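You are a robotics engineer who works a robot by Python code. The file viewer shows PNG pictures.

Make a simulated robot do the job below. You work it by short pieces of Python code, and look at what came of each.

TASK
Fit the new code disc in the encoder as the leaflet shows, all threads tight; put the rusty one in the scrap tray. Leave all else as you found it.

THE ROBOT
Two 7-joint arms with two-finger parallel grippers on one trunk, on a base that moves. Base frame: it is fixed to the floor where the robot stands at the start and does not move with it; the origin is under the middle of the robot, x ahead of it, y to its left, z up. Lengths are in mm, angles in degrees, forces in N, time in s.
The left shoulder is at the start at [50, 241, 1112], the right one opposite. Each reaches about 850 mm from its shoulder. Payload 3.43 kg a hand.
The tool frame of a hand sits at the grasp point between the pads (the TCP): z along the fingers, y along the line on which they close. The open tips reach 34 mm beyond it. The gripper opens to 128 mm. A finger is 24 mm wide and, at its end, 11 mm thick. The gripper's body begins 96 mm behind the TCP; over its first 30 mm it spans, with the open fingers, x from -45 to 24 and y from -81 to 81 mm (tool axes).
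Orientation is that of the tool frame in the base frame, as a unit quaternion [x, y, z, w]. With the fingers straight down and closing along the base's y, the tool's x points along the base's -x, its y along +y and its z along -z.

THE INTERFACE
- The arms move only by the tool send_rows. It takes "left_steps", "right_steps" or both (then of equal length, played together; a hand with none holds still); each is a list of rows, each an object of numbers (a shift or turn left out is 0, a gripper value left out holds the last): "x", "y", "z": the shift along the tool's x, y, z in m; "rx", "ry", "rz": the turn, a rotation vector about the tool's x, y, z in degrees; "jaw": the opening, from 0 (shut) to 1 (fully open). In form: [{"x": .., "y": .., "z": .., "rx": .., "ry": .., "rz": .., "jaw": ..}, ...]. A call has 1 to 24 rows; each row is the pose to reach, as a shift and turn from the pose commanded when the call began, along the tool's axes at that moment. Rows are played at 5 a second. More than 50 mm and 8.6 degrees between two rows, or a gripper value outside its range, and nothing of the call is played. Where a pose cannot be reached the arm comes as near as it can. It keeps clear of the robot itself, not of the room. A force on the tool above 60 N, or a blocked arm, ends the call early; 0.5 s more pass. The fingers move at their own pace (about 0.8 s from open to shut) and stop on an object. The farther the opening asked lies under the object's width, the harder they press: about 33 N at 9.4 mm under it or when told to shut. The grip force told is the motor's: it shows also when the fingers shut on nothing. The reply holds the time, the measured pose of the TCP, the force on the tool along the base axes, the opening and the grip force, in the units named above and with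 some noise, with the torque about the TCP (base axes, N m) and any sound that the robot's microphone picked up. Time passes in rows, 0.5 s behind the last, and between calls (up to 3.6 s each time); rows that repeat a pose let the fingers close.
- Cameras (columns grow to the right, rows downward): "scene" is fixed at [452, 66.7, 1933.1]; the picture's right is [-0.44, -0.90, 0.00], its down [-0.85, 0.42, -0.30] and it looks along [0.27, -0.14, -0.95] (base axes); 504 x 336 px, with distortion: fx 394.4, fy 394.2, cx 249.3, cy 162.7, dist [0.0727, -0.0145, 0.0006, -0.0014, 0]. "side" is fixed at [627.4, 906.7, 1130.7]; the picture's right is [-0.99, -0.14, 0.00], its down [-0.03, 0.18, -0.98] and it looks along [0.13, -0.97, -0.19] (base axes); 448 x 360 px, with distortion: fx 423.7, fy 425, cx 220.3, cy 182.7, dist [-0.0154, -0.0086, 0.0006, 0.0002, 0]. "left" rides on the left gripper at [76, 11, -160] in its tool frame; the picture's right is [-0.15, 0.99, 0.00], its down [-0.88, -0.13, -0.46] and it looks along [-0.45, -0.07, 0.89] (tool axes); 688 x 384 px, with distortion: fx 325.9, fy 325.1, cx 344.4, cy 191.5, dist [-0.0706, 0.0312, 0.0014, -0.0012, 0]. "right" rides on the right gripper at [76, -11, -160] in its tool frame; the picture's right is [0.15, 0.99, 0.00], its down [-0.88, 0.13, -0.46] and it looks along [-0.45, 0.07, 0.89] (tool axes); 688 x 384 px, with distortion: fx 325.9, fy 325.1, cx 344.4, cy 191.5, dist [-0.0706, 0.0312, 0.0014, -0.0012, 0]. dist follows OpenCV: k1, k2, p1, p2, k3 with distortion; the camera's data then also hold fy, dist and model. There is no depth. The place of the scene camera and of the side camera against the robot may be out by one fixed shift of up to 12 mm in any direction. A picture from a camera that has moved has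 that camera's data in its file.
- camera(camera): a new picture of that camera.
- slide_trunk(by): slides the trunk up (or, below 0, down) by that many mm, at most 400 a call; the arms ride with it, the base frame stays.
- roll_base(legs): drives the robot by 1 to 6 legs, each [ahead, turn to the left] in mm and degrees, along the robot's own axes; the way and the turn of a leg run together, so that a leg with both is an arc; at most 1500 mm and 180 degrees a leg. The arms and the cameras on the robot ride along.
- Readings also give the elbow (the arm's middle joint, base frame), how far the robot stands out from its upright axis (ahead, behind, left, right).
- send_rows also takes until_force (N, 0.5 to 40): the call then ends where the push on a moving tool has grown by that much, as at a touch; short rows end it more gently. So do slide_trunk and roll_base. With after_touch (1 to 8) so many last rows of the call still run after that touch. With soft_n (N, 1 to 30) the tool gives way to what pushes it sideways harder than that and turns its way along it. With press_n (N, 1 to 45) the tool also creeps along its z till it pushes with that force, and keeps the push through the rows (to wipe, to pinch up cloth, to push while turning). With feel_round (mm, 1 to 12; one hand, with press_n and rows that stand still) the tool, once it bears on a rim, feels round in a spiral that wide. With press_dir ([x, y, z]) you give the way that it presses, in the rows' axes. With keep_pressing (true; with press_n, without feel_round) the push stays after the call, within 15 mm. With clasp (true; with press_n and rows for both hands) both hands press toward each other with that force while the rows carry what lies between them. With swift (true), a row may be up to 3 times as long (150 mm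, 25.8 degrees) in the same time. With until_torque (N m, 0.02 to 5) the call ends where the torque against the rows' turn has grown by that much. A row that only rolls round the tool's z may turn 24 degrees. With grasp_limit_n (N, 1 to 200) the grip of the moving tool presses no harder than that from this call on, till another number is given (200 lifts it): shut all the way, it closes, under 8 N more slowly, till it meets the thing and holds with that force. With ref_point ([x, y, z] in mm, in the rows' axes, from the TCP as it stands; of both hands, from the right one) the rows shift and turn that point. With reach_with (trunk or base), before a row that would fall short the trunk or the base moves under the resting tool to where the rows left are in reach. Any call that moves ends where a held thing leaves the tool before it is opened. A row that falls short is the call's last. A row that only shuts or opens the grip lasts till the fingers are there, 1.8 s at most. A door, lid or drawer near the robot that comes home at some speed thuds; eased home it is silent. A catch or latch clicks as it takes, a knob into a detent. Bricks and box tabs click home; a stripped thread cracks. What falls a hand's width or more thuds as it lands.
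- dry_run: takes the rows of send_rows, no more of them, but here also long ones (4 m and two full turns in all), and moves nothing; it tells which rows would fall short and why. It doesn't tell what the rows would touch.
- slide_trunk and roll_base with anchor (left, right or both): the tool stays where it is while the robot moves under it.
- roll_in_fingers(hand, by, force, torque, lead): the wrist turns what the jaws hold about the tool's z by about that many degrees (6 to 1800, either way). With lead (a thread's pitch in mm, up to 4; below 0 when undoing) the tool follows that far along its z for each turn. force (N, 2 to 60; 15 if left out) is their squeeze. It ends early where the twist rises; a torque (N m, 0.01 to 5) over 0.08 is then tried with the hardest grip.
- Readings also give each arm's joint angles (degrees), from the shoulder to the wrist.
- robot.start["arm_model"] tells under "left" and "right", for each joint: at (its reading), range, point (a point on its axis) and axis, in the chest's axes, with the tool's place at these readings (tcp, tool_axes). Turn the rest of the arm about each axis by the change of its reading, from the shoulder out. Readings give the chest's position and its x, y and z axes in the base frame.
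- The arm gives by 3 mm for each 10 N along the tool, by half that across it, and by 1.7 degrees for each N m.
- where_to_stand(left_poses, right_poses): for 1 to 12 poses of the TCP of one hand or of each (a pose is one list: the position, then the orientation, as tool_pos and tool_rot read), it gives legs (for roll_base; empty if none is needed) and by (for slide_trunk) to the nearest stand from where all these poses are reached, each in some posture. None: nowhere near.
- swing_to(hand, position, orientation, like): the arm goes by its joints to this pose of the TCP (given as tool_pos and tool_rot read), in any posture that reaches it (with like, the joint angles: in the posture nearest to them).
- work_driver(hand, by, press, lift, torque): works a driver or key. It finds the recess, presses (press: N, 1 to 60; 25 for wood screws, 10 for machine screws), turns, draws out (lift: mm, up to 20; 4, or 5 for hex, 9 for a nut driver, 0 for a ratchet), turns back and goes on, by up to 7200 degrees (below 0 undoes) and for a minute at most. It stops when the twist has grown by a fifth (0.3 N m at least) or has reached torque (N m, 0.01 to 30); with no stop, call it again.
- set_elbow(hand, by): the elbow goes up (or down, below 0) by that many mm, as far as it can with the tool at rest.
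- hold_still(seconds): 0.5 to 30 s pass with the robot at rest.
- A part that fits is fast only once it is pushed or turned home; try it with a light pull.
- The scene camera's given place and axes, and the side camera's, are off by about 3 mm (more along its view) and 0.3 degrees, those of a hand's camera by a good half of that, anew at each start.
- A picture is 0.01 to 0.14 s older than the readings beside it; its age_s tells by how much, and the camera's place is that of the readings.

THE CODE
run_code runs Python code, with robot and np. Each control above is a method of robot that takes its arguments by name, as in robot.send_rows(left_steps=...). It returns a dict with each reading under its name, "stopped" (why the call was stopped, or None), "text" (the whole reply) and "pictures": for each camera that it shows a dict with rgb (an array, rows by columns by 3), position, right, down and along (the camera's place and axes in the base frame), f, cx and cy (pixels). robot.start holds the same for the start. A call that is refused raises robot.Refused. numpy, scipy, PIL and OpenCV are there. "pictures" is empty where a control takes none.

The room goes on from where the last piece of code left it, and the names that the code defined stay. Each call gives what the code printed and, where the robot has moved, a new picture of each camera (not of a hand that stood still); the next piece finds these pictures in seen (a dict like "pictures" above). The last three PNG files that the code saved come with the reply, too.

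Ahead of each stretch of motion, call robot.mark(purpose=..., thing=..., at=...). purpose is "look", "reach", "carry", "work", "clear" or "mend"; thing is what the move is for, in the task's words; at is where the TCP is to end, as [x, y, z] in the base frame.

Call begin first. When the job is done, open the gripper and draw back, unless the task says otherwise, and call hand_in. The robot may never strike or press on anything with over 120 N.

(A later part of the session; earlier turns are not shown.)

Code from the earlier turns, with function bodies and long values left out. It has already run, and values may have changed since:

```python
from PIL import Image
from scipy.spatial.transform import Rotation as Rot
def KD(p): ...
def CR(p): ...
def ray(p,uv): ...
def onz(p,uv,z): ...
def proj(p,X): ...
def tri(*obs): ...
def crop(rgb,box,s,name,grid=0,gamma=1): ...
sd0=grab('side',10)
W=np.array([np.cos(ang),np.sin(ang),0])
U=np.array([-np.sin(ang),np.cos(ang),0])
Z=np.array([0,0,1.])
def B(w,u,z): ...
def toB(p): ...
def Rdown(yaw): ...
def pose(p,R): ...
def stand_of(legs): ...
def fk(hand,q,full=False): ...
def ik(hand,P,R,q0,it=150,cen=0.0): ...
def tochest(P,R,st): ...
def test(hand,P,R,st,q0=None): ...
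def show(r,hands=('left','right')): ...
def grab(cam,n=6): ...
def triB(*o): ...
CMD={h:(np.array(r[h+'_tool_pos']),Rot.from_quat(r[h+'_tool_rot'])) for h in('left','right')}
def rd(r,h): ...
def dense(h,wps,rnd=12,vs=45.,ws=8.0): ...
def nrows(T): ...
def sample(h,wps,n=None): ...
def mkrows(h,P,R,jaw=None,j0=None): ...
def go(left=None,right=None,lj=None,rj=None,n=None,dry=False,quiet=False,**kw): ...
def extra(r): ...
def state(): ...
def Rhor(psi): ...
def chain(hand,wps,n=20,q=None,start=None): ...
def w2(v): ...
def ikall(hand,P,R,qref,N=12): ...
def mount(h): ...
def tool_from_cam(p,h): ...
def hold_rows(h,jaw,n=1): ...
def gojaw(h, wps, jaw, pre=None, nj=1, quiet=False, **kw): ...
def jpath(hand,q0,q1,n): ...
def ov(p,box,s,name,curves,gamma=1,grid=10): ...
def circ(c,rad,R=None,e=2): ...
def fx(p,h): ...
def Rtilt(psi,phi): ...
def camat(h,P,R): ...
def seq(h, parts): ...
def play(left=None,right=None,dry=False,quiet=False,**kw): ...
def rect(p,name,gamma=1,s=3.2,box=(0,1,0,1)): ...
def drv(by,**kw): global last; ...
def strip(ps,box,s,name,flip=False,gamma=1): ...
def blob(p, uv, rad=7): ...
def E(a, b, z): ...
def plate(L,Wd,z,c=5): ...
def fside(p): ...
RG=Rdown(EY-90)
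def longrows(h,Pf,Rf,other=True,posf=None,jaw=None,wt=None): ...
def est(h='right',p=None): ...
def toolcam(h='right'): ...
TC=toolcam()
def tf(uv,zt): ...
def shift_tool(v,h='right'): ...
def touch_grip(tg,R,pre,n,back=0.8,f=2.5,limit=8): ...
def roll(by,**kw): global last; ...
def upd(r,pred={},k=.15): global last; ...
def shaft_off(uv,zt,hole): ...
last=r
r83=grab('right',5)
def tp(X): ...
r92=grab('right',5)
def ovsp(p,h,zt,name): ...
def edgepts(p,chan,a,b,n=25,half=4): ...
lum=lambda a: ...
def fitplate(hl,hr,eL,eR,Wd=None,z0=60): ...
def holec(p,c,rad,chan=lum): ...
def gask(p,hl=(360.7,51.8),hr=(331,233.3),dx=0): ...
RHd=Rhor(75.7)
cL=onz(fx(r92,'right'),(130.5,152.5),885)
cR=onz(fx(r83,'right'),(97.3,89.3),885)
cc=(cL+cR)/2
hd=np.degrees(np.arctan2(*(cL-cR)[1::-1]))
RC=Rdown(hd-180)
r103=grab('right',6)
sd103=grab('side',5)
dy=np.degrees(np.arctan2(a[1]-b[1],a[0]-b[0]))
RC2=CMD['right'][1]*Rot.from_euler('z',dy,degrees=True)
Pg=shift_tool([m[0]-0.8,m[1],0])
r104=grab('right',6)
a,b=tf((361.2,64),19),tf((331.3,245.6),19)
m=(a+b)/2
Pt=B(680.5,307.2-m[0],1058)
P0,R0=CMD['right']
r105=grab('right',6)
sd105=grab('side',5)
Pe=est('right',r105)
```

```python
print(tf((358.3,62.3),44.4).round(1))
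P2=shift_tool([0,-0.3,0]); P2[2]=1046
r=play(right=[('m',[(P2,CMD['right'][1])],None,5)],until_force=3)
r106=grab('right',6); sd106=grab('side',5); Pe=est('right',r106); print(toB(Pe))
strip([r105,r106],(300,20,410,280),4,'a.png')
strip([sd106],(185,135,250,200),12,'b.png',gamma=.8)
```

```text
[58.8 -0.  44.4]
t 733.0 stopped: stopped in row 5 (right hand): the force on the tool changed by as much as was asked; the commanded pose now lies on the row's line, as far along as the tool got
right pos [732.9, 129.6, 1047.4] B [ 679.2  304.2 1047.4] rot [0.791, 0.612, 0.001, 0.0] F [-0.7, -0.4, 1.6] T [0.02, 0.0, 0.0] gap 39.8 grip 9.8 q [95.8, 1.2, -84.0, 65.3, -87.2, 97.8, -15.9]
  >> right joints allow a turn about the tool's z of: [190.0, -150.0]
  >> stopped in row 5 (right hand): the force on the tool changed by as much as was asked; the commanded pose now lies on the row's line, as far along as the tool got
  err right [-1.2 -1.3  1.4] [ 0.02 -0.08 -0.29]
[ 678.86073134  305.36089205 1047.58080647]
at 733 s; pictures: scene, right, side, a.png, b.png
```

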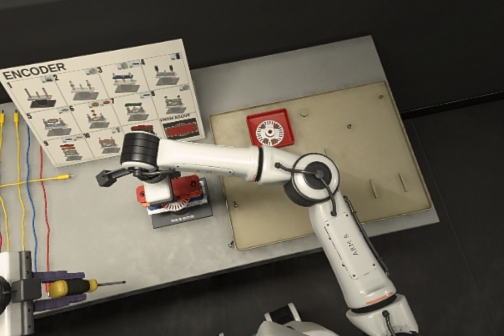

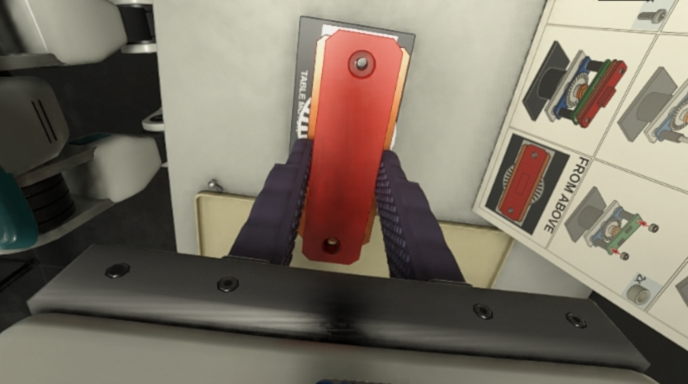

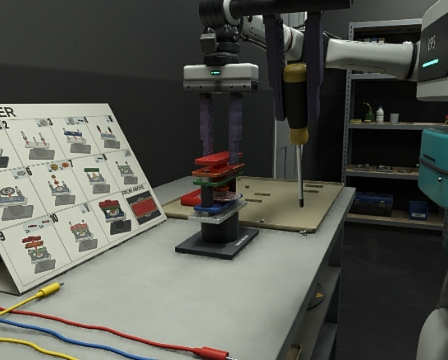

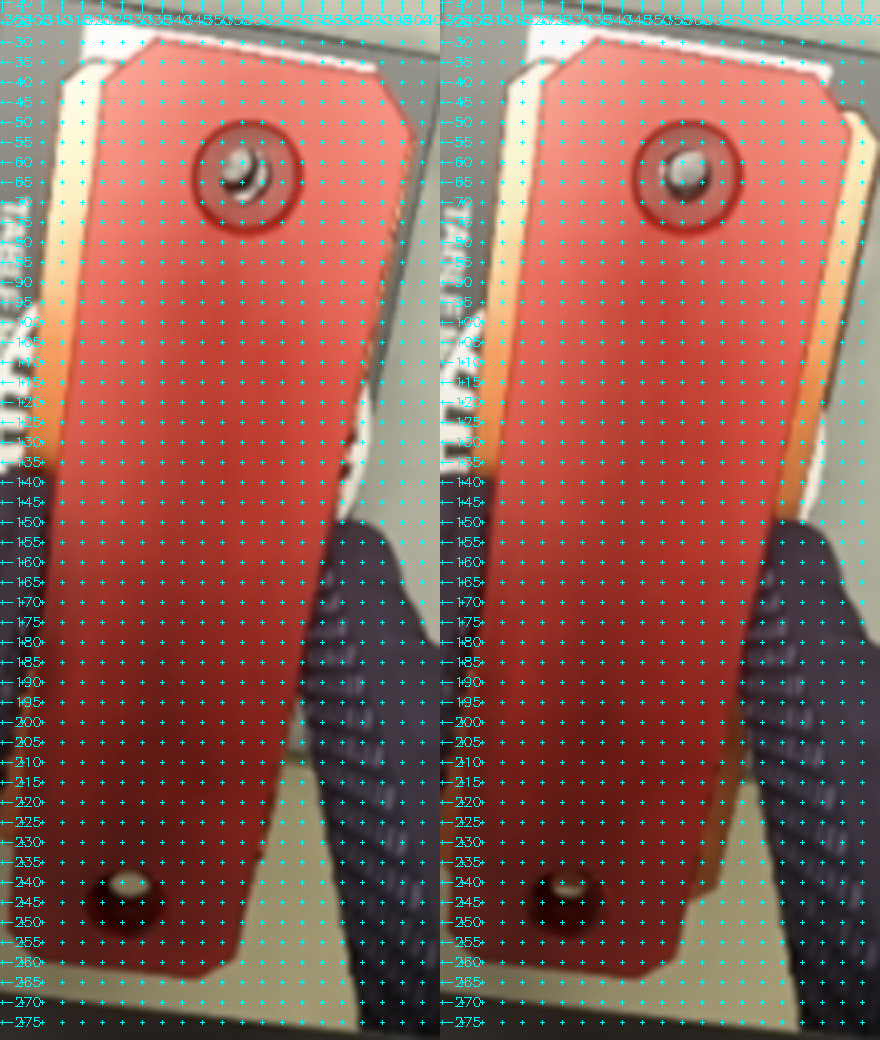

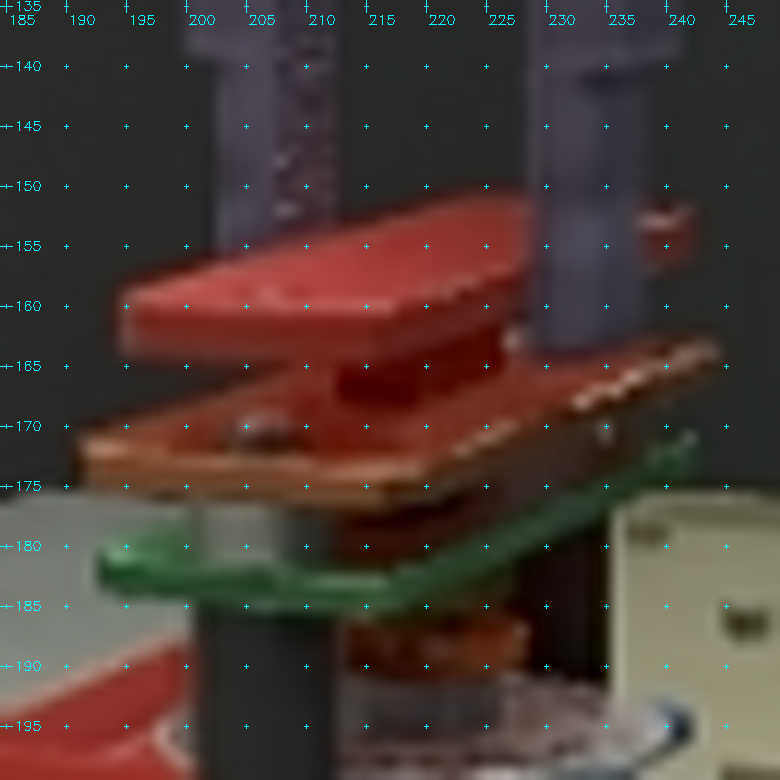

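```python
print(tf((361,63.5),33.5).round(1))
q0=np.array(last['right_joint angles'])
def qat(P,R,qr): return ikall('right',P,R,np.array(qr,float),1)[0]
qa=qat(B(679,305,1095),RG,q0); qb=qat(B(679.5,170,1040),RHd,[48,54,-66,94,-15,44,77]); print(qa.round(0),qb.round(0))
pp=jpath('right',qa,qb,22); Rp=RG; 
m_,M_=mount('right')
for P,R in pp:
    print(toB(P).round(0),'tip',toB(P+R.apply([0,0,34])).round(0),'cam',toB(P+R.apply(m_)).round(0),'wr',toB(P+R.apply([0,0,-236])).round(0),np.degrees((Rp.inv()*R).magnitude()).round(1)); Rp=R
```

```text
[59.3  1.  33.5]
[109.   0. -96.  62. -71.  93. -19.] [ 48.  57. -65.  96. -14.  46.  78.]
[ 670.  307. 1082.] tip [ 668.  310. 1048.] cam [ 680.  372. 1247.] wr [ 690.  290. 1317.] 8.0
[ 662.  309. 1072.] tip [ 656.  314. 1038.] cam [ 692.  362. 1238.] wr [ 700.  275. 1302.] 8.1
[ 654.  311. 1063.] tip [ 646.  318. 1031.] cam [ 703.  351. 1229.] wr [ 709.  260. 1287.] 8.2
[ 646.  312. 1057.] tip [ 636.  322. 1026.] cam [ 715.  338. 1219.] wr [ 717.  244. 1272.] 8.3
[ 640.  312. 1052.] tip [ 628.  324. 1023.] cam [ 726.  324. 1207.] wr [ 724.  227. 1256.] 8.4
[ 634.  312. 1049.] tip [ 621.  326. 1022.] cam [ 736.  309. 1194.] wr [ 730.  211. 1240.] 8.4
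[ 630.  310. 1047.] tip [ 615.  327. 1022.] cam [ 746.  292. 1181.] wr [ 735.  194. 1224.] 8.5
[ 627.  308. 1047.] tip [ 611.  327. 1023.] cam [ 754.  275. 1166.] wr [ 738.  177. 1208.] 8.5
[ 626.  305. 1047.] tip [ 609.  326. 1026.] cam [ 761.  257. 1150.] wr [ 741.  159. 1193.] 8.6
[ 625.  301. 1047.] tip [ 609.  324. 1029.] cam [ 767.  238. 1134.] wr [ 742.  142. 1177.] 8.6
[ 626.  295. 1048.] tip [ 610.  320. 1032.] cam [ 770.  218. 1117.] wr [ 742.  124. 1162.] 8.6
[ 628.  289. 1050.] tip [ 612.  315. 1036.] cam [ 772.  198. 1100.] wr [ 741.  106. 1147.] 8.6
[ 631.  281. 1051.] tip [ 616.  309. 1039.] cam [ 772.  178. 1082.] wr [ 739.   88. 1133.] 8.6
[ 636.  273. 1051.] tip [ 621.  302. 1042.] cam [ 770.  157. 1065.] wr [ 736.   70. 1119.] 8.6
[ 640.  263. 1052.] tip [ 627.  293. 1044.] cam [ 765.  137. 1049.] wr [ 732.   52. 1106.] 8.5
[ 646.  252. 1052.] tip [ 634.  283. 1046.] cam [ 759.  117. 1033.] wr [ 726.   34. 1094.] 8.5
[ 651.  240. 1051.] tip [ 641.  272. 1047.] cam [ 751.   98. 1018.] wr [ 720.   17. 1082.] 8.4
[ 657.  228. 1050.] tip [ 649.  260. 1047.] cam [ 741.   79. 1004.] wr [ 7.130e+02 -1.000e+00  1.072e+03] 8.4
[ 663.  214. 1049.] tip [ 657.  248. 1047.] cam [730.  60. 991.] wr [ 706.  -18. 1062.] 8.3
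[ 669.  200. 1046.] tip [ 665.  234. 1045.] cam [718.  43. 981.] wr [ 697.  -34. 1054.] 8.3
[ 674.  185. 1043.] tip [ 672.  219. 1043.] cam [704.  26. 971.] wr [ 688.  -50. 1046.] 8.2
[ 680.  170. 1040.] tip [ 680.  204. 1040.] cam [690.  10. 964.] wr [ 679.  -66. 1040.] 8.1
at 733 s; pictures: none, as the robot has not moved
```

```python
P0,R0=CMD['right']
robot.mark(purpose='mend',thing='red cover (to be turned over)',at=list(map(float,B(679.5,292,1021))))
r=play(right=[('m',[(P0+Z*0.3,R0)],52,1),('w',1),('m',[(B(679,305,1095),RG,.5)],52)],quiet=True,grasp_limit_n=200)
w_=np.r_[.7,np.ones(22),.6]; s_=np.cumsum(w_)/w_.sum()
c_,hh_=state(); Rh_=Rot.from_euler('z',hh_,degrees=True)
Ps=[];Rs=[]
for s in s_:
    p,R=fk('right',qa+(qb-qa)*s); P=Rh_.apply(p)+c_
    Ps.append(P+Z*35*np.sin(np.pi*min(1,s*1.0))**.8*(1-.5*s) if s<.9999 else P); Rs.append(Rh_*Rot.from_matrix(R))
Ps=np.array(Ps); Ps+=np.outer(s_,B(679.5,170,1034)-Ps[-1]); Rs[-1]=RHd
def unwrap(rows):
    prev=np.zeros(3)
    for row in rows:
        v=np.array([row['rx'],row['ry'],row['rz']]); n=np.linalg.norm(v)
        if n>90:
            v2=v*(n-360)/n
            if np.linalg.norm(v2-prev)<np.linalg.norm(v-prev): v=v2
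        row['rx'],row['ry'],row['rz']=map(float,v); prev=v
    return rows
rows=unwrap(mkrows('right',Ps,Rs))
print([toB(p).round(0).tolist() for p in Ps[::3]])
d=robot.dry_run(right_steps=rows); print(d['text'])
sd107=grab('side',5); strip([sd106,sd107],(185,135,250,200),8,'b.png',gamma=.8)
```

```text
[[673.0, 307.0, 1091.0], [650.0, 311.0, 1077.0], [633.0, 311.0, 1071.0], [626.0, 305.0, 1071.0], [628.0, 289.0, 1072.0], [639.0, 265.0, 1068.0], [655.0, 232.0, 1059.0], [672.0, 193.0, 1045.0]]
every row is in reach
at 735 s; pictures: scene, right, side, b.png
```

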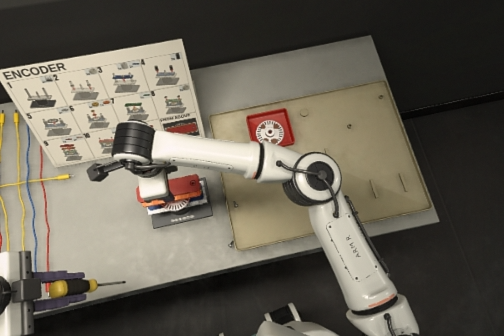

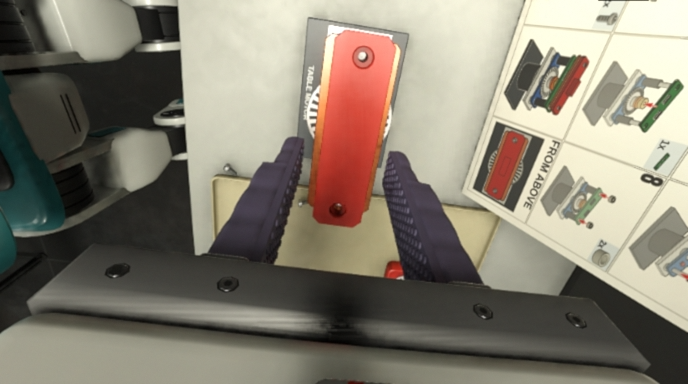

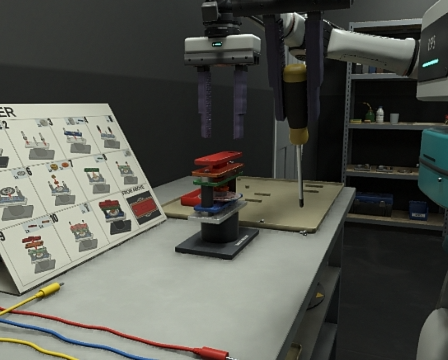

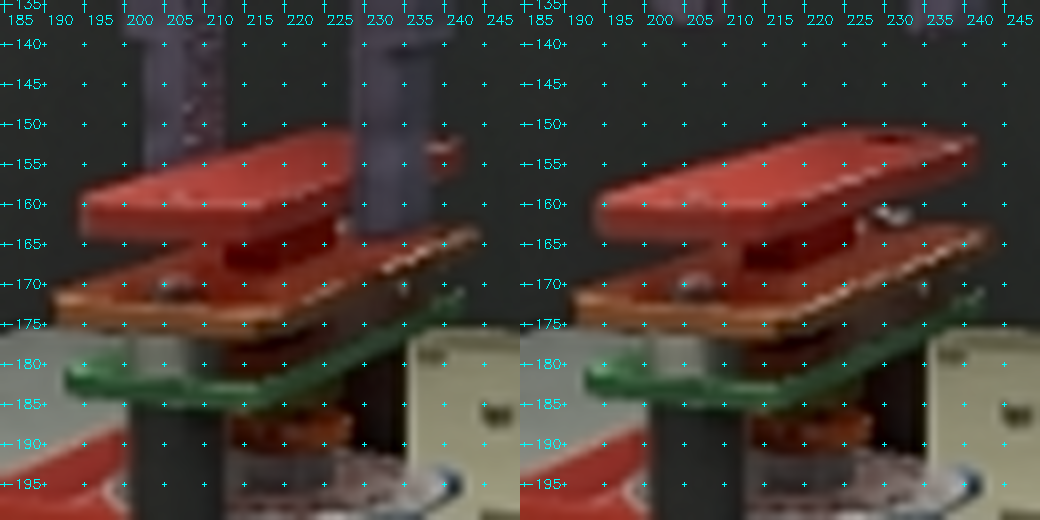

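```python
def handpts(gap):
    pts=[]
    for sy in(-1,1):
        for z in np.linspace(-96,34,14):
            th=11+max(0,(10-z))*0.17
            for x in(-12,0,12):
                for y in(gap/2,gap/2+th): pts.append([x,sy*y,z])
    for x in(-45,24):
        for y in np.linspace(-81,81,7):
            for z in(-96,-126): pts.append([x,y,z])
    for x in(50,105):
        for y in(-45,25):
            for z in(-140,-185): pts.append([x,y,z])
    return np.array(pts,float)
def boxd(X,lo,hi): 
    d=np.maximum(np.maximum(np.array(lo)-X,X-np.array(hi)),0); return np.linalg.norm(d,axis=1)
def toBs(X): return np.c_[X@W,X@U,X[:,2]]
def clear(Ps,Rs,gap,top=1029,extra_pts=None):
    hp=handpts(gap); out=[]
    if extra_pts is not None: hp=np.vstack([hp,extra_pts])
    for P,R in zip(Ps,Rs):
        X=toBs(P+R.apply(hp)); out.append((boxd(X,(653,234,863),(708,380,top)).min().round(0),(X[:,2].min()-875).round(0)))
    return np.array(out).T
print(clear(Ps,Rs,52))
r107=grab('right',6)
crop(r107['rgb'],(300,20,410,240),5,'a.png',5)
```

```text
[[ 26.  16.   8.   2.   0.   0.   2.   6.   9.  12.  14.  14.  14.  14.
   15.  19.  18.  17.  16.  15.  13.  10.  21.  30.]
 [180. 170. 162. 156. 151. 148. 146. 145. 146. 146. 146. 146. 147. 148.
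  146. 141. 126. 111.  97.  84.  74.  65.  58.  54.]]
at 735 s; pictures: a.png
```

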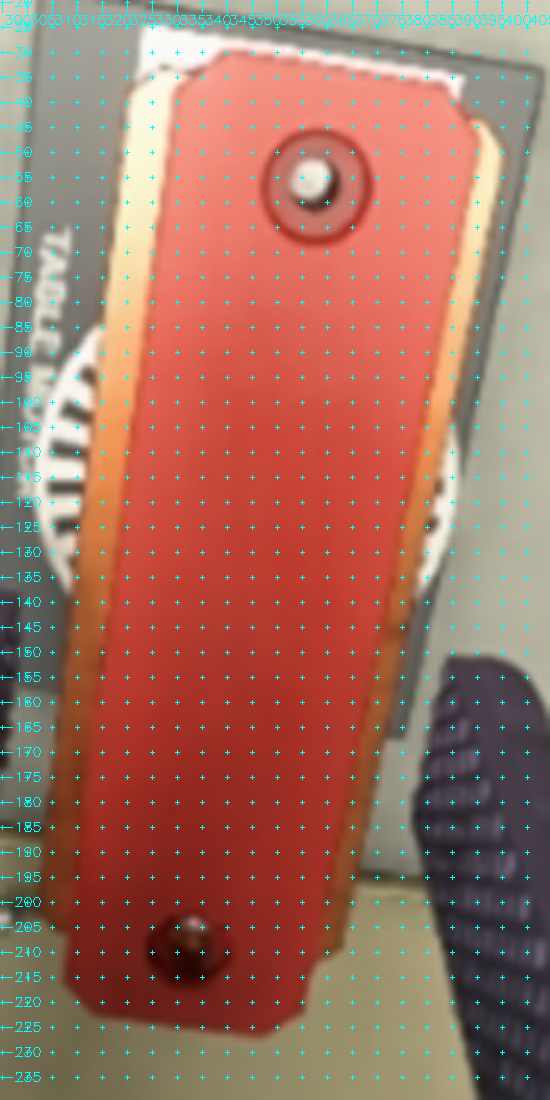

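```python
from scipy.interpolate import CubicSpline
cs=CubicSpline([0,.35,.7,1],np.array([CMD['right'][0],B(655,270,1105),B(660,205,1080),B(679.5,172,1034)]),bc_type='natural')
Ps=cs(s_); c=clear(Ps,Rs,52); print(c)
rows=unwrap(mkrows('right',Ps,Rs)); d=robot.dry_run(right_steps=rows); print(d['text'])
if c[0].min()>20 and 'every row' in d['text']:
    r=robot.send_rows(right_steps=rows); upd(r,{'right':(Ps[-1],RHd)}); show(r,('right',)); extra(r)
    r108=grab('right',6); sd108=grab('side',5); l108=grab('left',5); Pe=est('right',r108); print(toB(Pe))
    Image.fromarray(np.clip(r108['rgb'],0,255).astype('uint8')[::-1,::-1]).resize((1376,768),Image.BICUBIC).save('a.png')
    crop(l108['rgb'],(430,110,560,220),7,'b.png',10)
```

```text
[[ 31.  30.  29.  28.  27.  26.  26.  25.  25.  24.  22.  20.  19.  19.
   20.  22.  22.  22.  22.  23.  23.  22.  25.  28.]
 [185. 184. 183. 182. 181. 180. 180. 179. 179. 178. 176. 174. 171. 169.
  164. 156. 138. 120. 103.  89.  76.  66.  58.  54.]]
every row is in reach
at 735 s; pictures: scene, side
```

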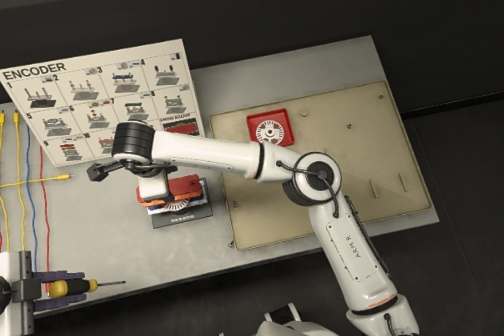

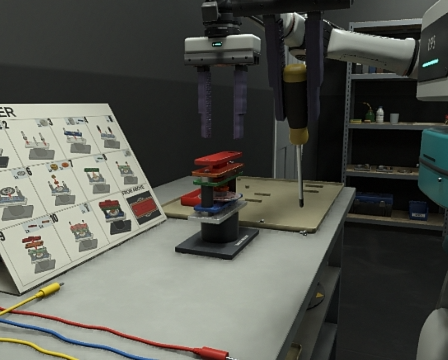

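```python
cs=CubicSpline([0,.35,.7,1],np.array([CMD['right'][0],B(655,270,1112),B(660,200,1088),B(679.5,170,1034)]),bc_type='natural')
Ps=cs(s_); c=clear(Ps,Rs,52); print(c[0].min())
rows=unwrap(mkrows('right',Ps,Rs))
r=robot.send_rows(right_steps=rows); upd(r,{'right':(Ps[-1],RHd)}); show(r,('right',)); extra(r)
r108=grab('right',6); sd108=grab('side',5); l108=grab('left',5); Pe=est('right',r108); print(toB(Pe))
Image.fromarray(np.clip(r108['rgb'],0,255).astype('uint8')[::-1,::-1]).resize((1376,768),Image.BICUBIC).save('a.png')
crop(l108['rgb'],(430,110,560,220),7,'b.png',10)
```

```text
25.0
t 740.0 stopped: None
right pos [701.7, -1.3, 1036.4] B [ 680.9  169.7 1036.4] rot [-0.435, 0.558, 0.432, 0.559] F [-0.2, 0.7, 0.5] T [0.0, -0.02, -0.02] gap 51.7 grip 0.0 q [45.2, 55.8, -60.7, 95.3, -17.5, 46.3, 79.9]
  >> right joints allow a turn about the tool's z of: [140.0, -280.0]
[ 680.33549438  171.21265921 1036.11227919]
at 740 s; pictures: scene, right, side, a.png, b.png
```

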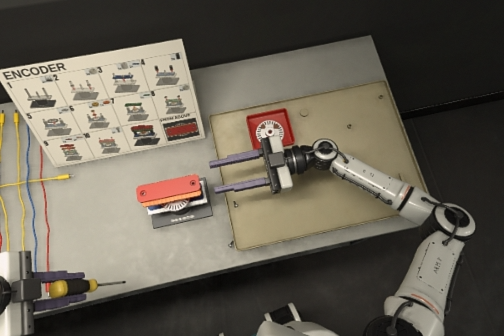

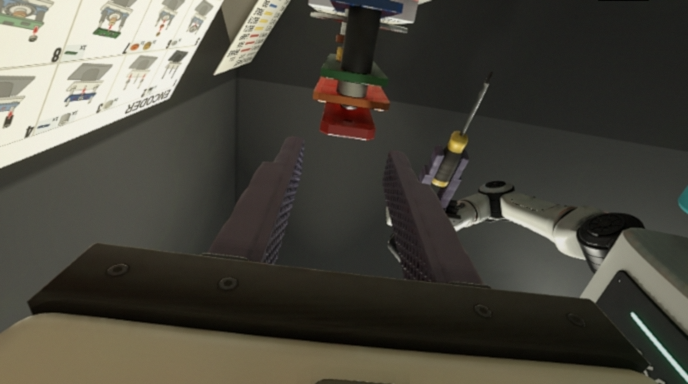

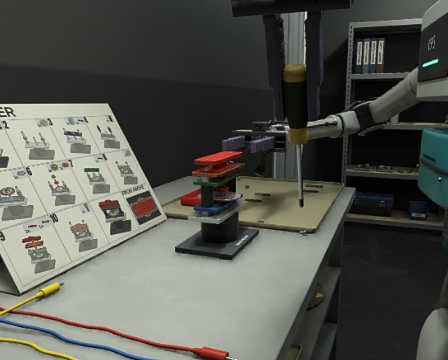

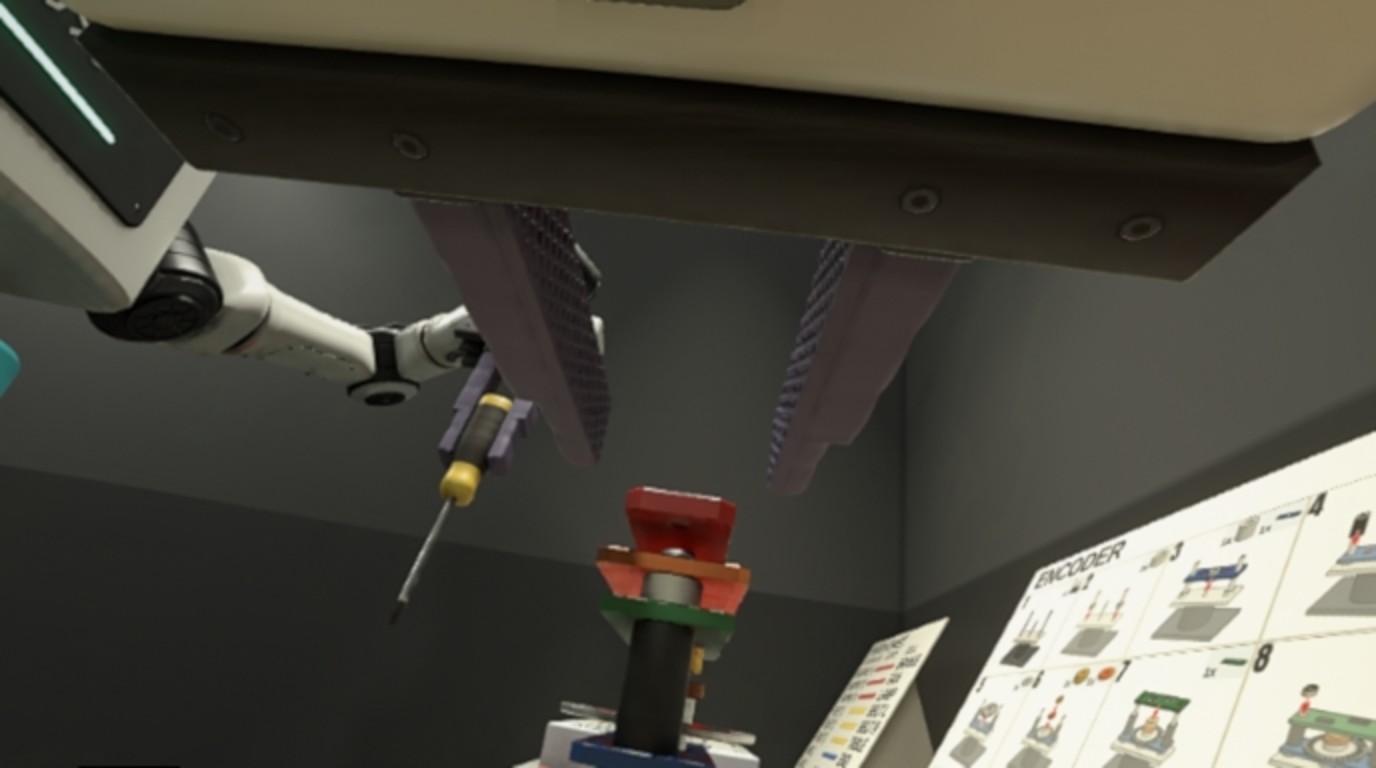

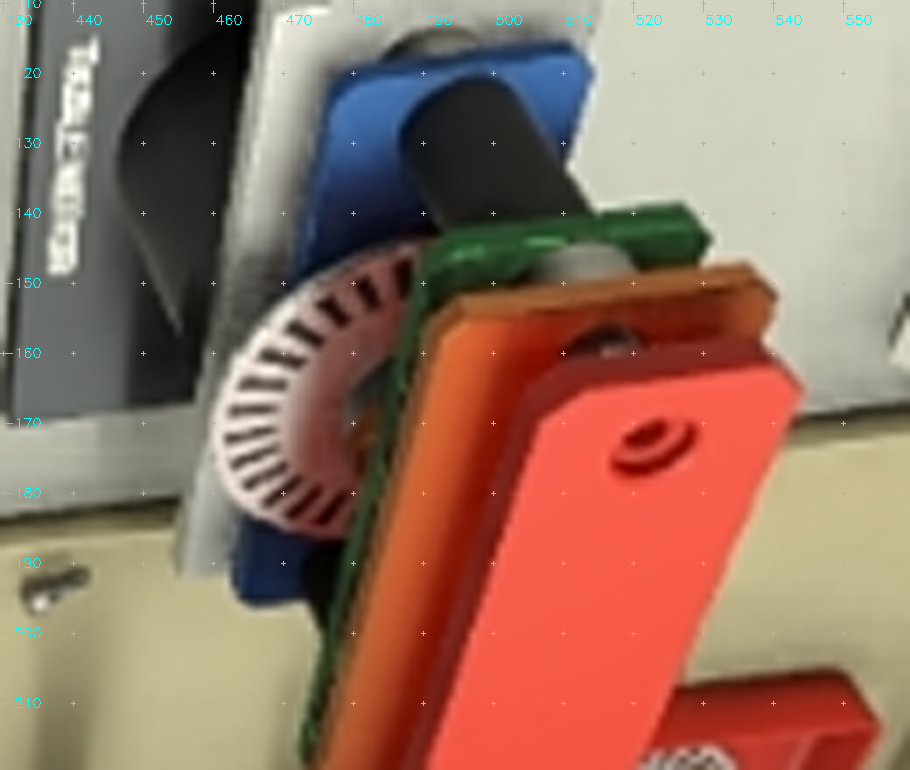

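```python
a=fx(r108,'right')
def cplate(z,da=0,db=0,L=144,Wd=40,c=6): return plate(L,Wd,z,c)+da*U+db*W
ov(a,(295,50,405,150),9,'a.png',[cplate(1028.3,0,-1),cplate(1020.3,0,-1),plate(144,54,1008.3,4),plate(144,54,1003.3,4),circ(E(-58,0,1014),5)],gamma=.7,grid=10)
I=Rot.identity()
f=lambda sy:np.array([[12,sy*25.85,-90],[12,sy*25.85,34],[-12,sy*25.85,34],[-12,sy*25.85,-90]],float)
ov(dict(TC,rgb=r108['rgb']),(200,120,480,300),4,'b.png',[f(1),f(-1)],gamma=.6,grid=0)
```

```text
at 740 s; pictures: a.png, b.png
```

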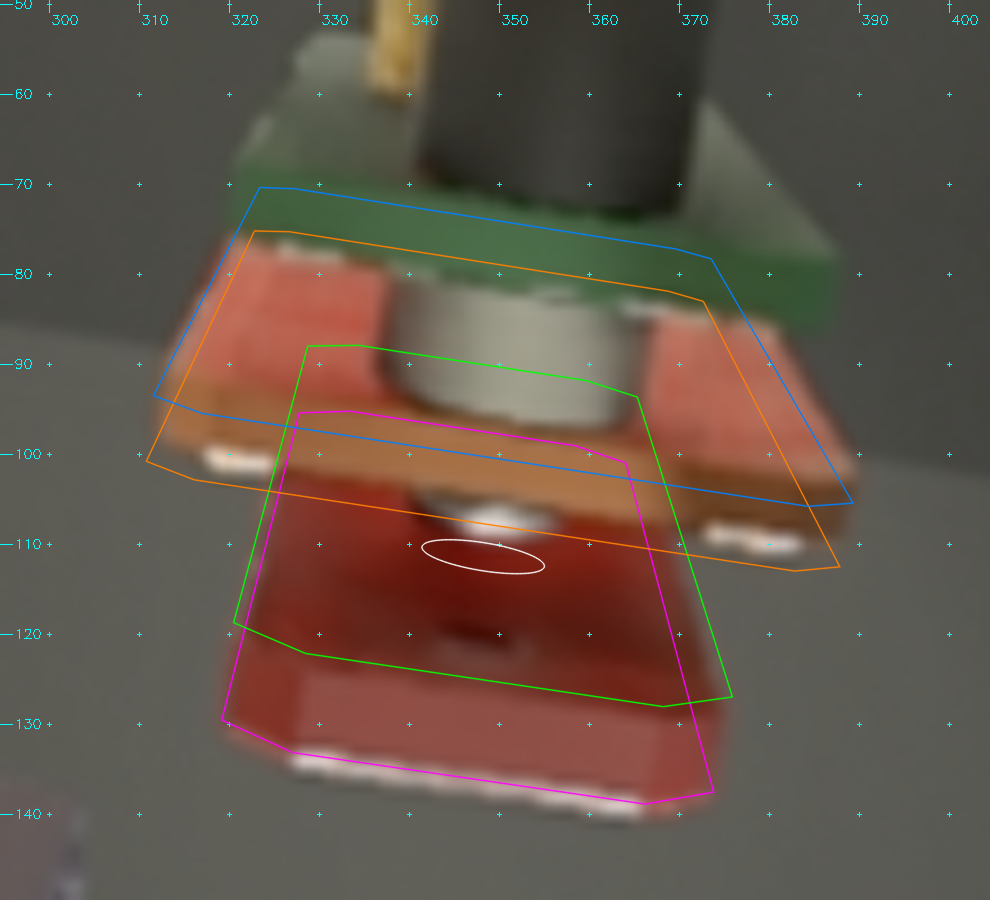

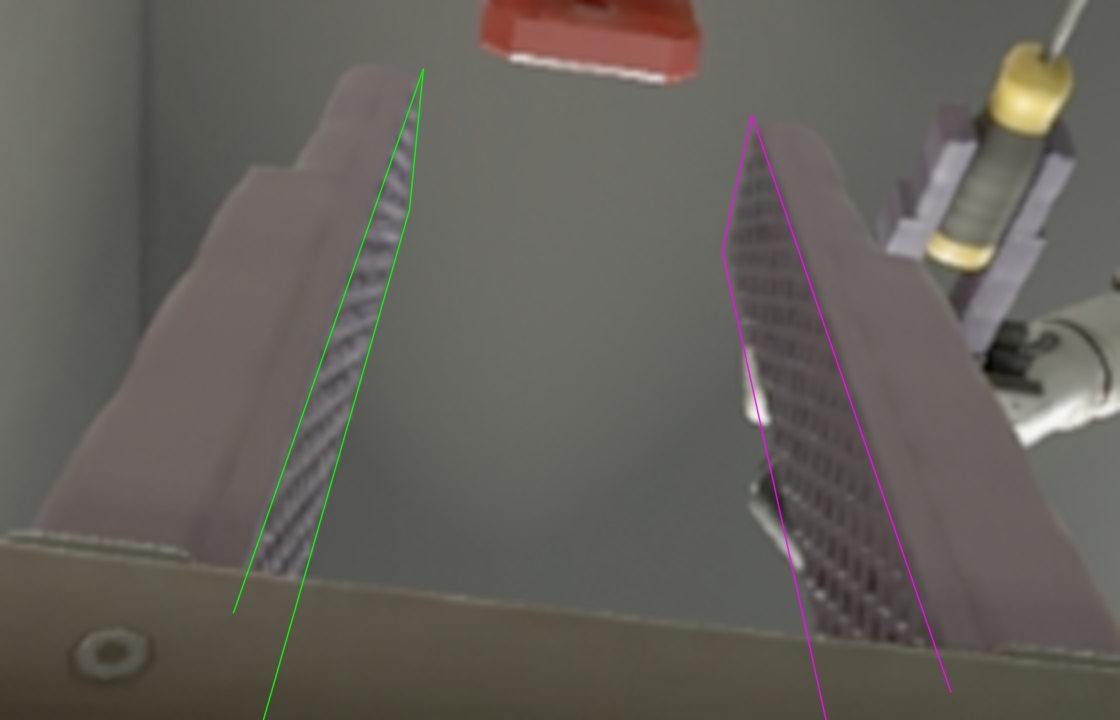

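```python
off=CMD['right'][0]-Pe; print(toB(off))
Pg=B(679.5,298,1023.5)+off*.6
r=play(right=[('m',[(B(679.5,200,1025)+off*.6,RHd,.5),(Pg-U*20,RHd,.5),(Pg,RHd,.3)],52),('w',1)],until_force=None) if False else play(right=[('m',[(B(679.5,200,1025)+off*.6,RHd,.5),(Pg-U*20,RHd,.5),(Pg,RHd,.3)],52),('w',1)])
r109=grab('right',6); sd109=grab('side',5); l109=grab('left',5); Pe=est('right',r109); print(toB(Pe))
crop(r109['rgb'][::-1,::-1],(190,60,500,330),4,'a.png',gamma=.7)
crop(l109['rgb'],(450,135,560,290),6,'b.png',10)
strip([sd109],(185,135,270,200),10,'c.png',gamma=.7)
```

```text
[-0.42272659 -1.30751317 -1.39227919]
t 741.9 stopped: None
right pos [728.4, 123.7, 1024.6] B [ 676.3  297.4 1024.6] rot [-0.435, 0.558, 0.433, 0.558] F [1.0, 0.1, 0.2] T [0.01, -0.06, -0.01] gap 51.7 grip 0.1 q [50.8, 38.6, -68.3, 92.0, -24.2, 32.3, 83.2]
  >> right joints allow a turn about the tool's z of: [150.0, -280.0]
  err right [-2.9  0.2  1.9] [-0.13 -0.1   0.05]
[ 676.57269746  297.85619425 1024.32943014]
at 742 s; pictures: scene, right, side, a.png, b.png, c.png
```

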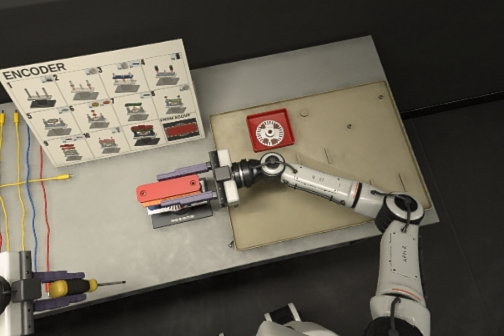

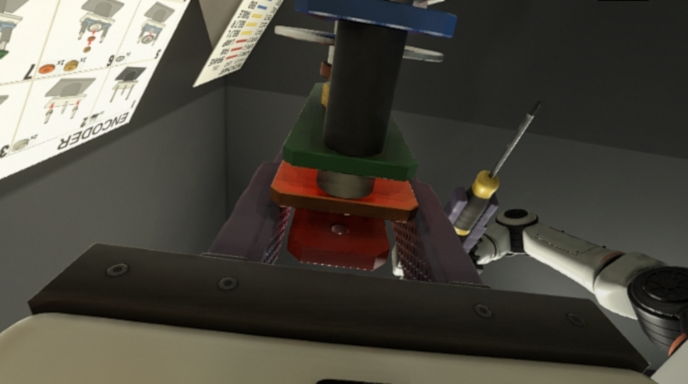

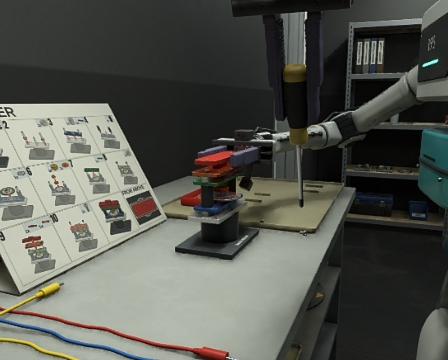

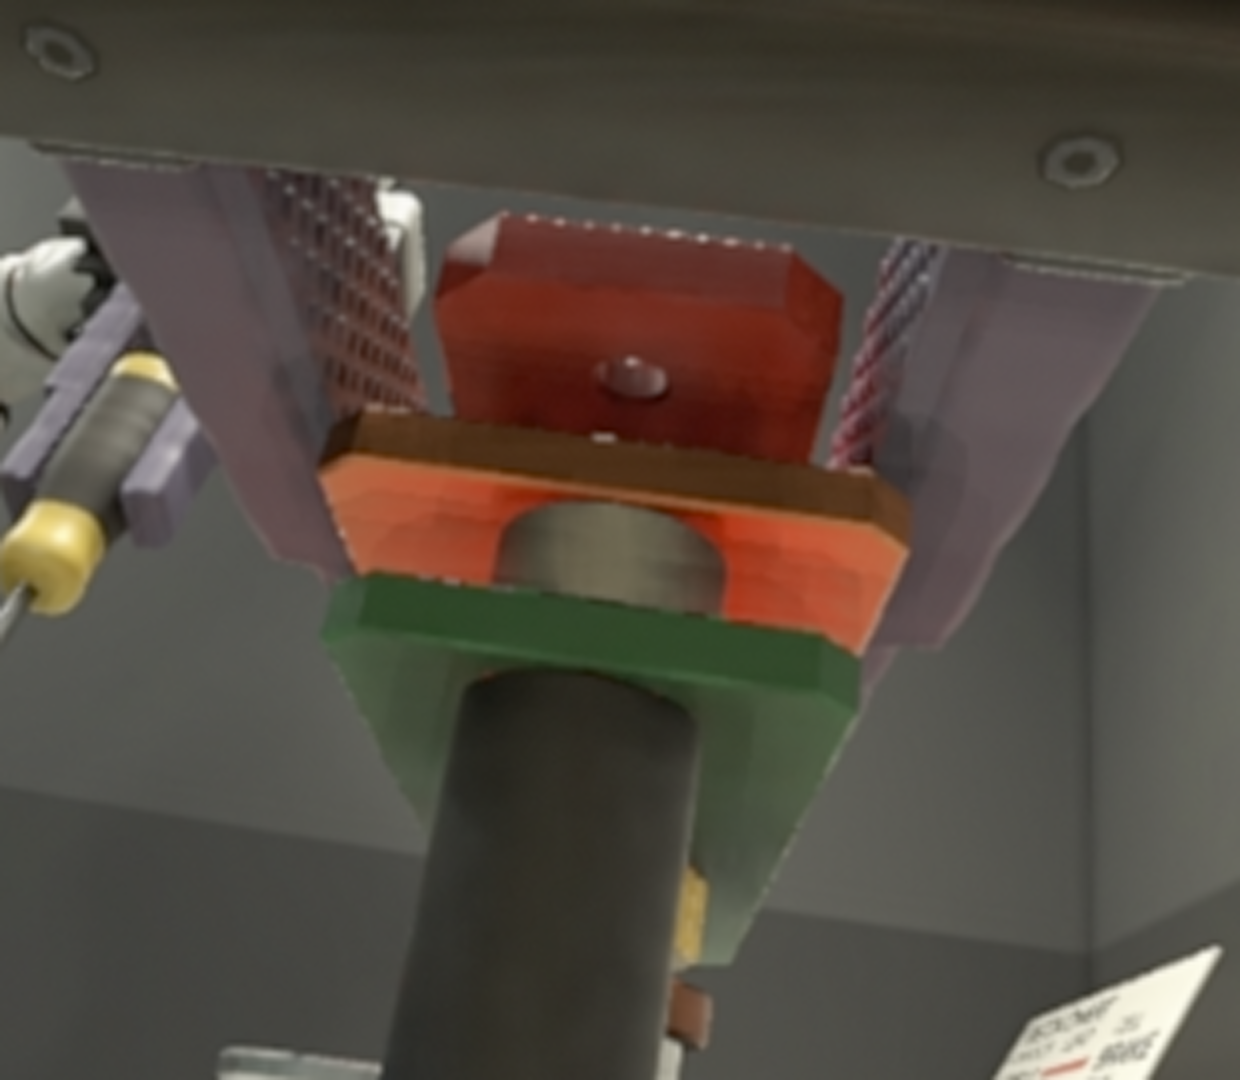

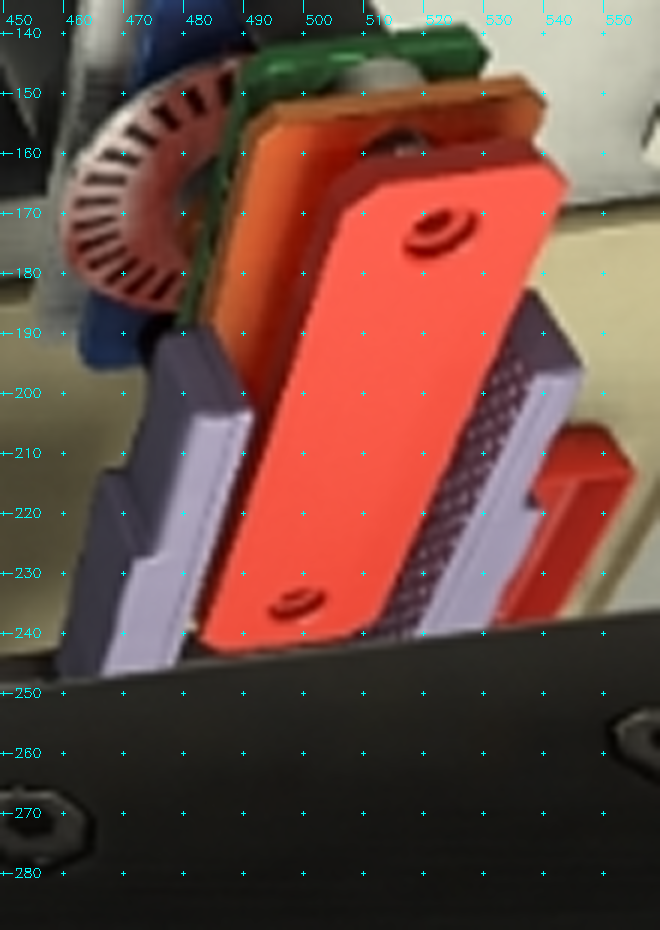

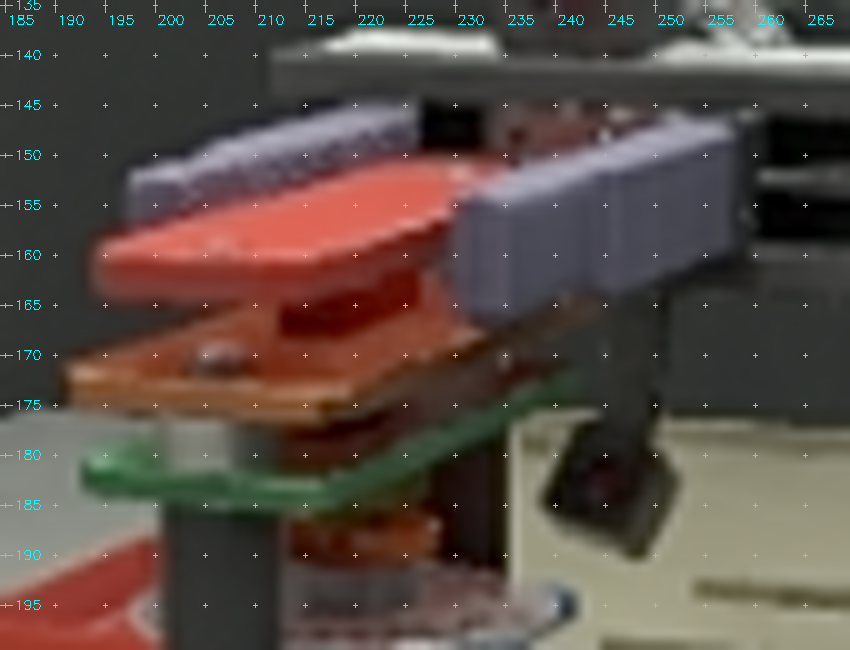

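```python
def tfx(uv,x):
    o,d=ray(TC,uv); return o+d*(x-o[0])/d[0]
def unfl(px,box,s): return (687-(px[0]/s-.5+box[0]),383-(px[1]/s-.5+box[1]))
bx=(190,60)
for nm,px,x in [('hole',(631,376),3.9),('cl',(437,300),3.9),('cr',(840,345),3.9),('gl',(320,472),21.1),('gr',(908,552),21.1),('ctl',(498,216),-3.9),('ctr',(790,247),-3.9)]:
    print(nm,tfx(unfl(px,bx,4),x).round(1))
print(RHd.apply([0,1,0])@W)
```

```text
hole [  3.9  -2.1 -51.3]
cl [  3.9  16.6 -60.1]
cr [  3.9 -21.5 -60.7]
gl [ 21.1  24.7 -54.9]
gr [ 21.1 -29.8 -54.2]
ctl [ -3.9  11.9 -63.9]
ctr [ -3.9 -15.8 -64.3]
-0.9999939076577905
at 742 s; pictures: none, as the robot has not moved
```

```python
P1=CMD['right'][0]+W*2.4
r=play(right=[('m',[(P1,RHd)],46,2),('w',1),('m',[(P1-Z*6.5,RHd)],None,6)],until_force=2)
r110=grab('right',6); Pe=est('right',r110); print(toB(Pe),toB(CMD['right'][0]))
crop(r110['rgb'][::-1,::-1],(190,60,500,330),4,'a.png',gamma=.7)
```

```text
t 744.1 stopped: stopped in row 9 (right hand): the force on the tool changed by as much as was asked; the commanded pose now lies on the row's line, as far along as the tool got
right pos [732.0, 122.8, 1020.8] B [ 680.   297.4 1020.8] rot [-0.434, 0.559, 0.433, 0.559] F [0.5, -0.6, 1.5] T [0.0, -0.03, 0.0] gap 45.9 grip 0.2 q [50.5, 38.2, -68.2, 90.9, -24.1, 32.9, 82.6]
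  >> right joints allow a turn about the tool's z of: [150.0, -280.0]
  >> stopped in row 9 (right hand): the force on the tool changed by as much as was asked; the commanded pose now lies on the row's line, as far along as the tool got
  err right [-0.7  0.1  4.1] [-0.06 -0.05 -0.11]
[ 679.56433326  298.15501791 1021.02816177] [ 680.76833453  297.27754733 1020.8       ]
at 744 s; pictures: scene, right, side, a.png
```

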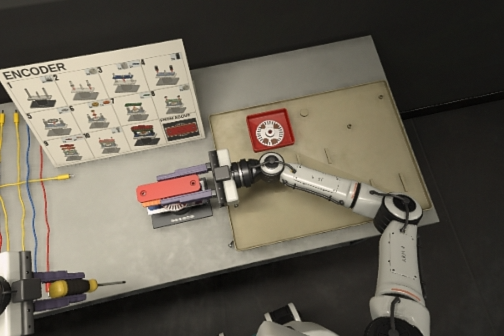

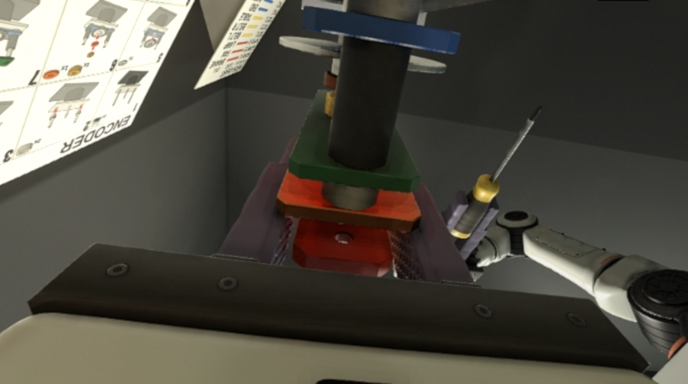

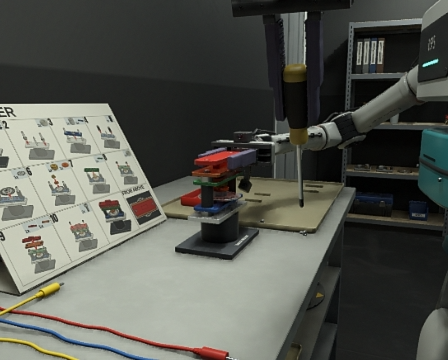

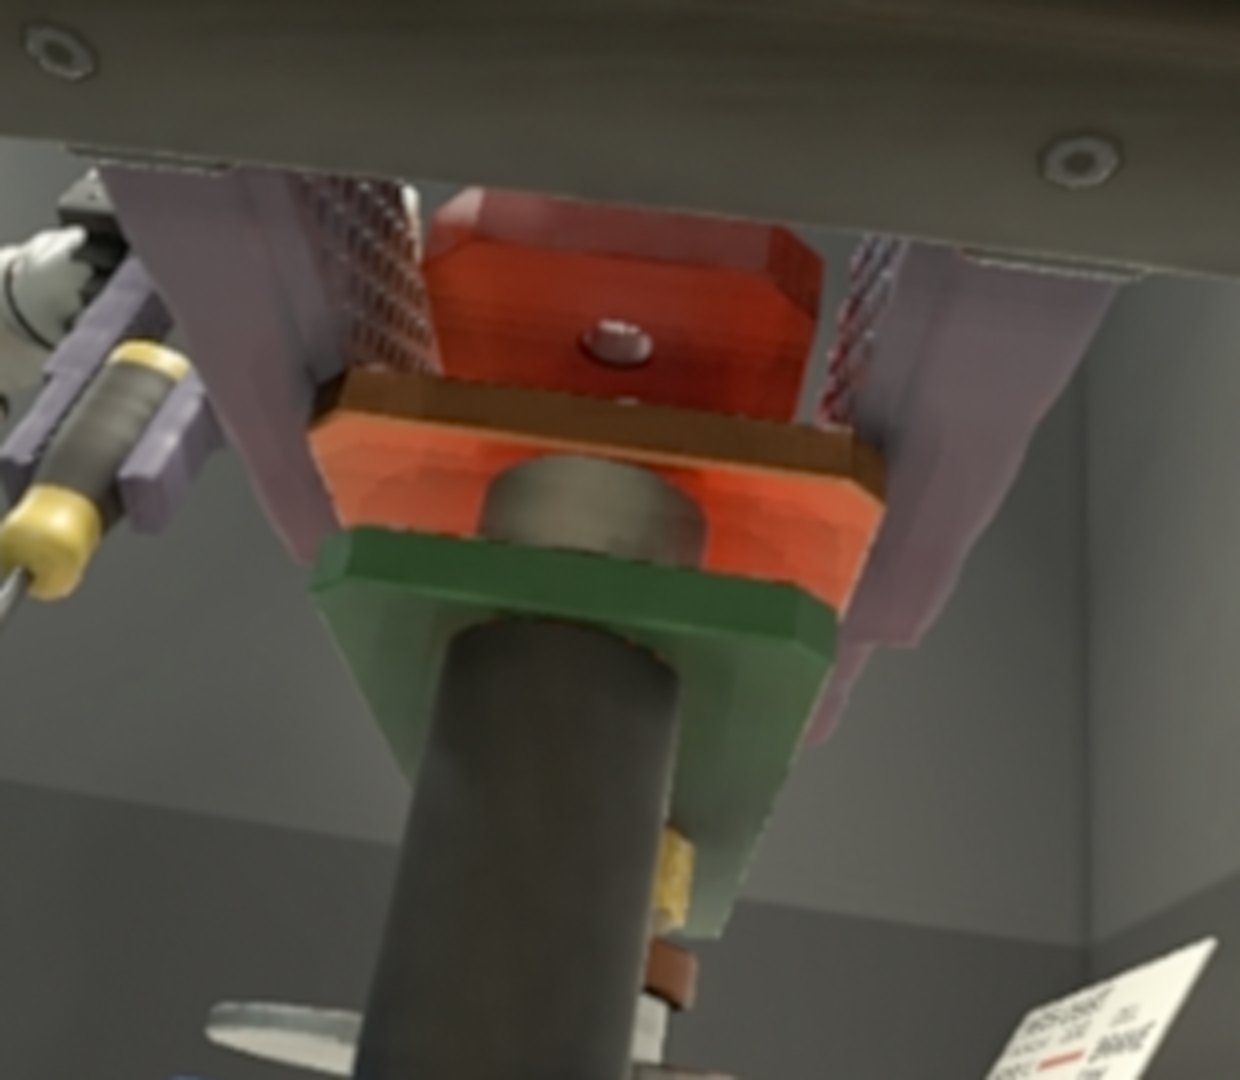

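```python
P1=CMD['right'][0]+Z*0.4-W*0.4
r=play(right=[('m',[(P1,RHd)],None,1),('j',0),('w',3)],grasp_limit_n=14)
r111=grab('right',6); Pe=est('right',r111); print(toB(Pe))
crop(r111['rgb'][::-1,::-1],(190,60,500,330),4,'a.png',gamma=.7)
```

```text
t 745.8 stopped: None
right pos [732.0, 122.3, 1020.0] B [ 680.2  296.9 1020. ] rot [-0.435, 0.558, 0.433, 0.558] F [0.3, 0.5, -0.5] T [-0.02, -0.03, -0.02] gap 40.0 grip 13.6 q [50.6, 38.4, -68.1, 91.0, -24.1, 33.0, 82.7]
  >> right joints allow a turn about the tool's z of: [150.0, -280.0]
  err right [-0.2 -0.3 -1.2] [-0.13 -0.1   0.05]
[ 680.31602446  297.47419927 1020.30936958]
at 746 s; pictures: scene, right, side, a.png
```

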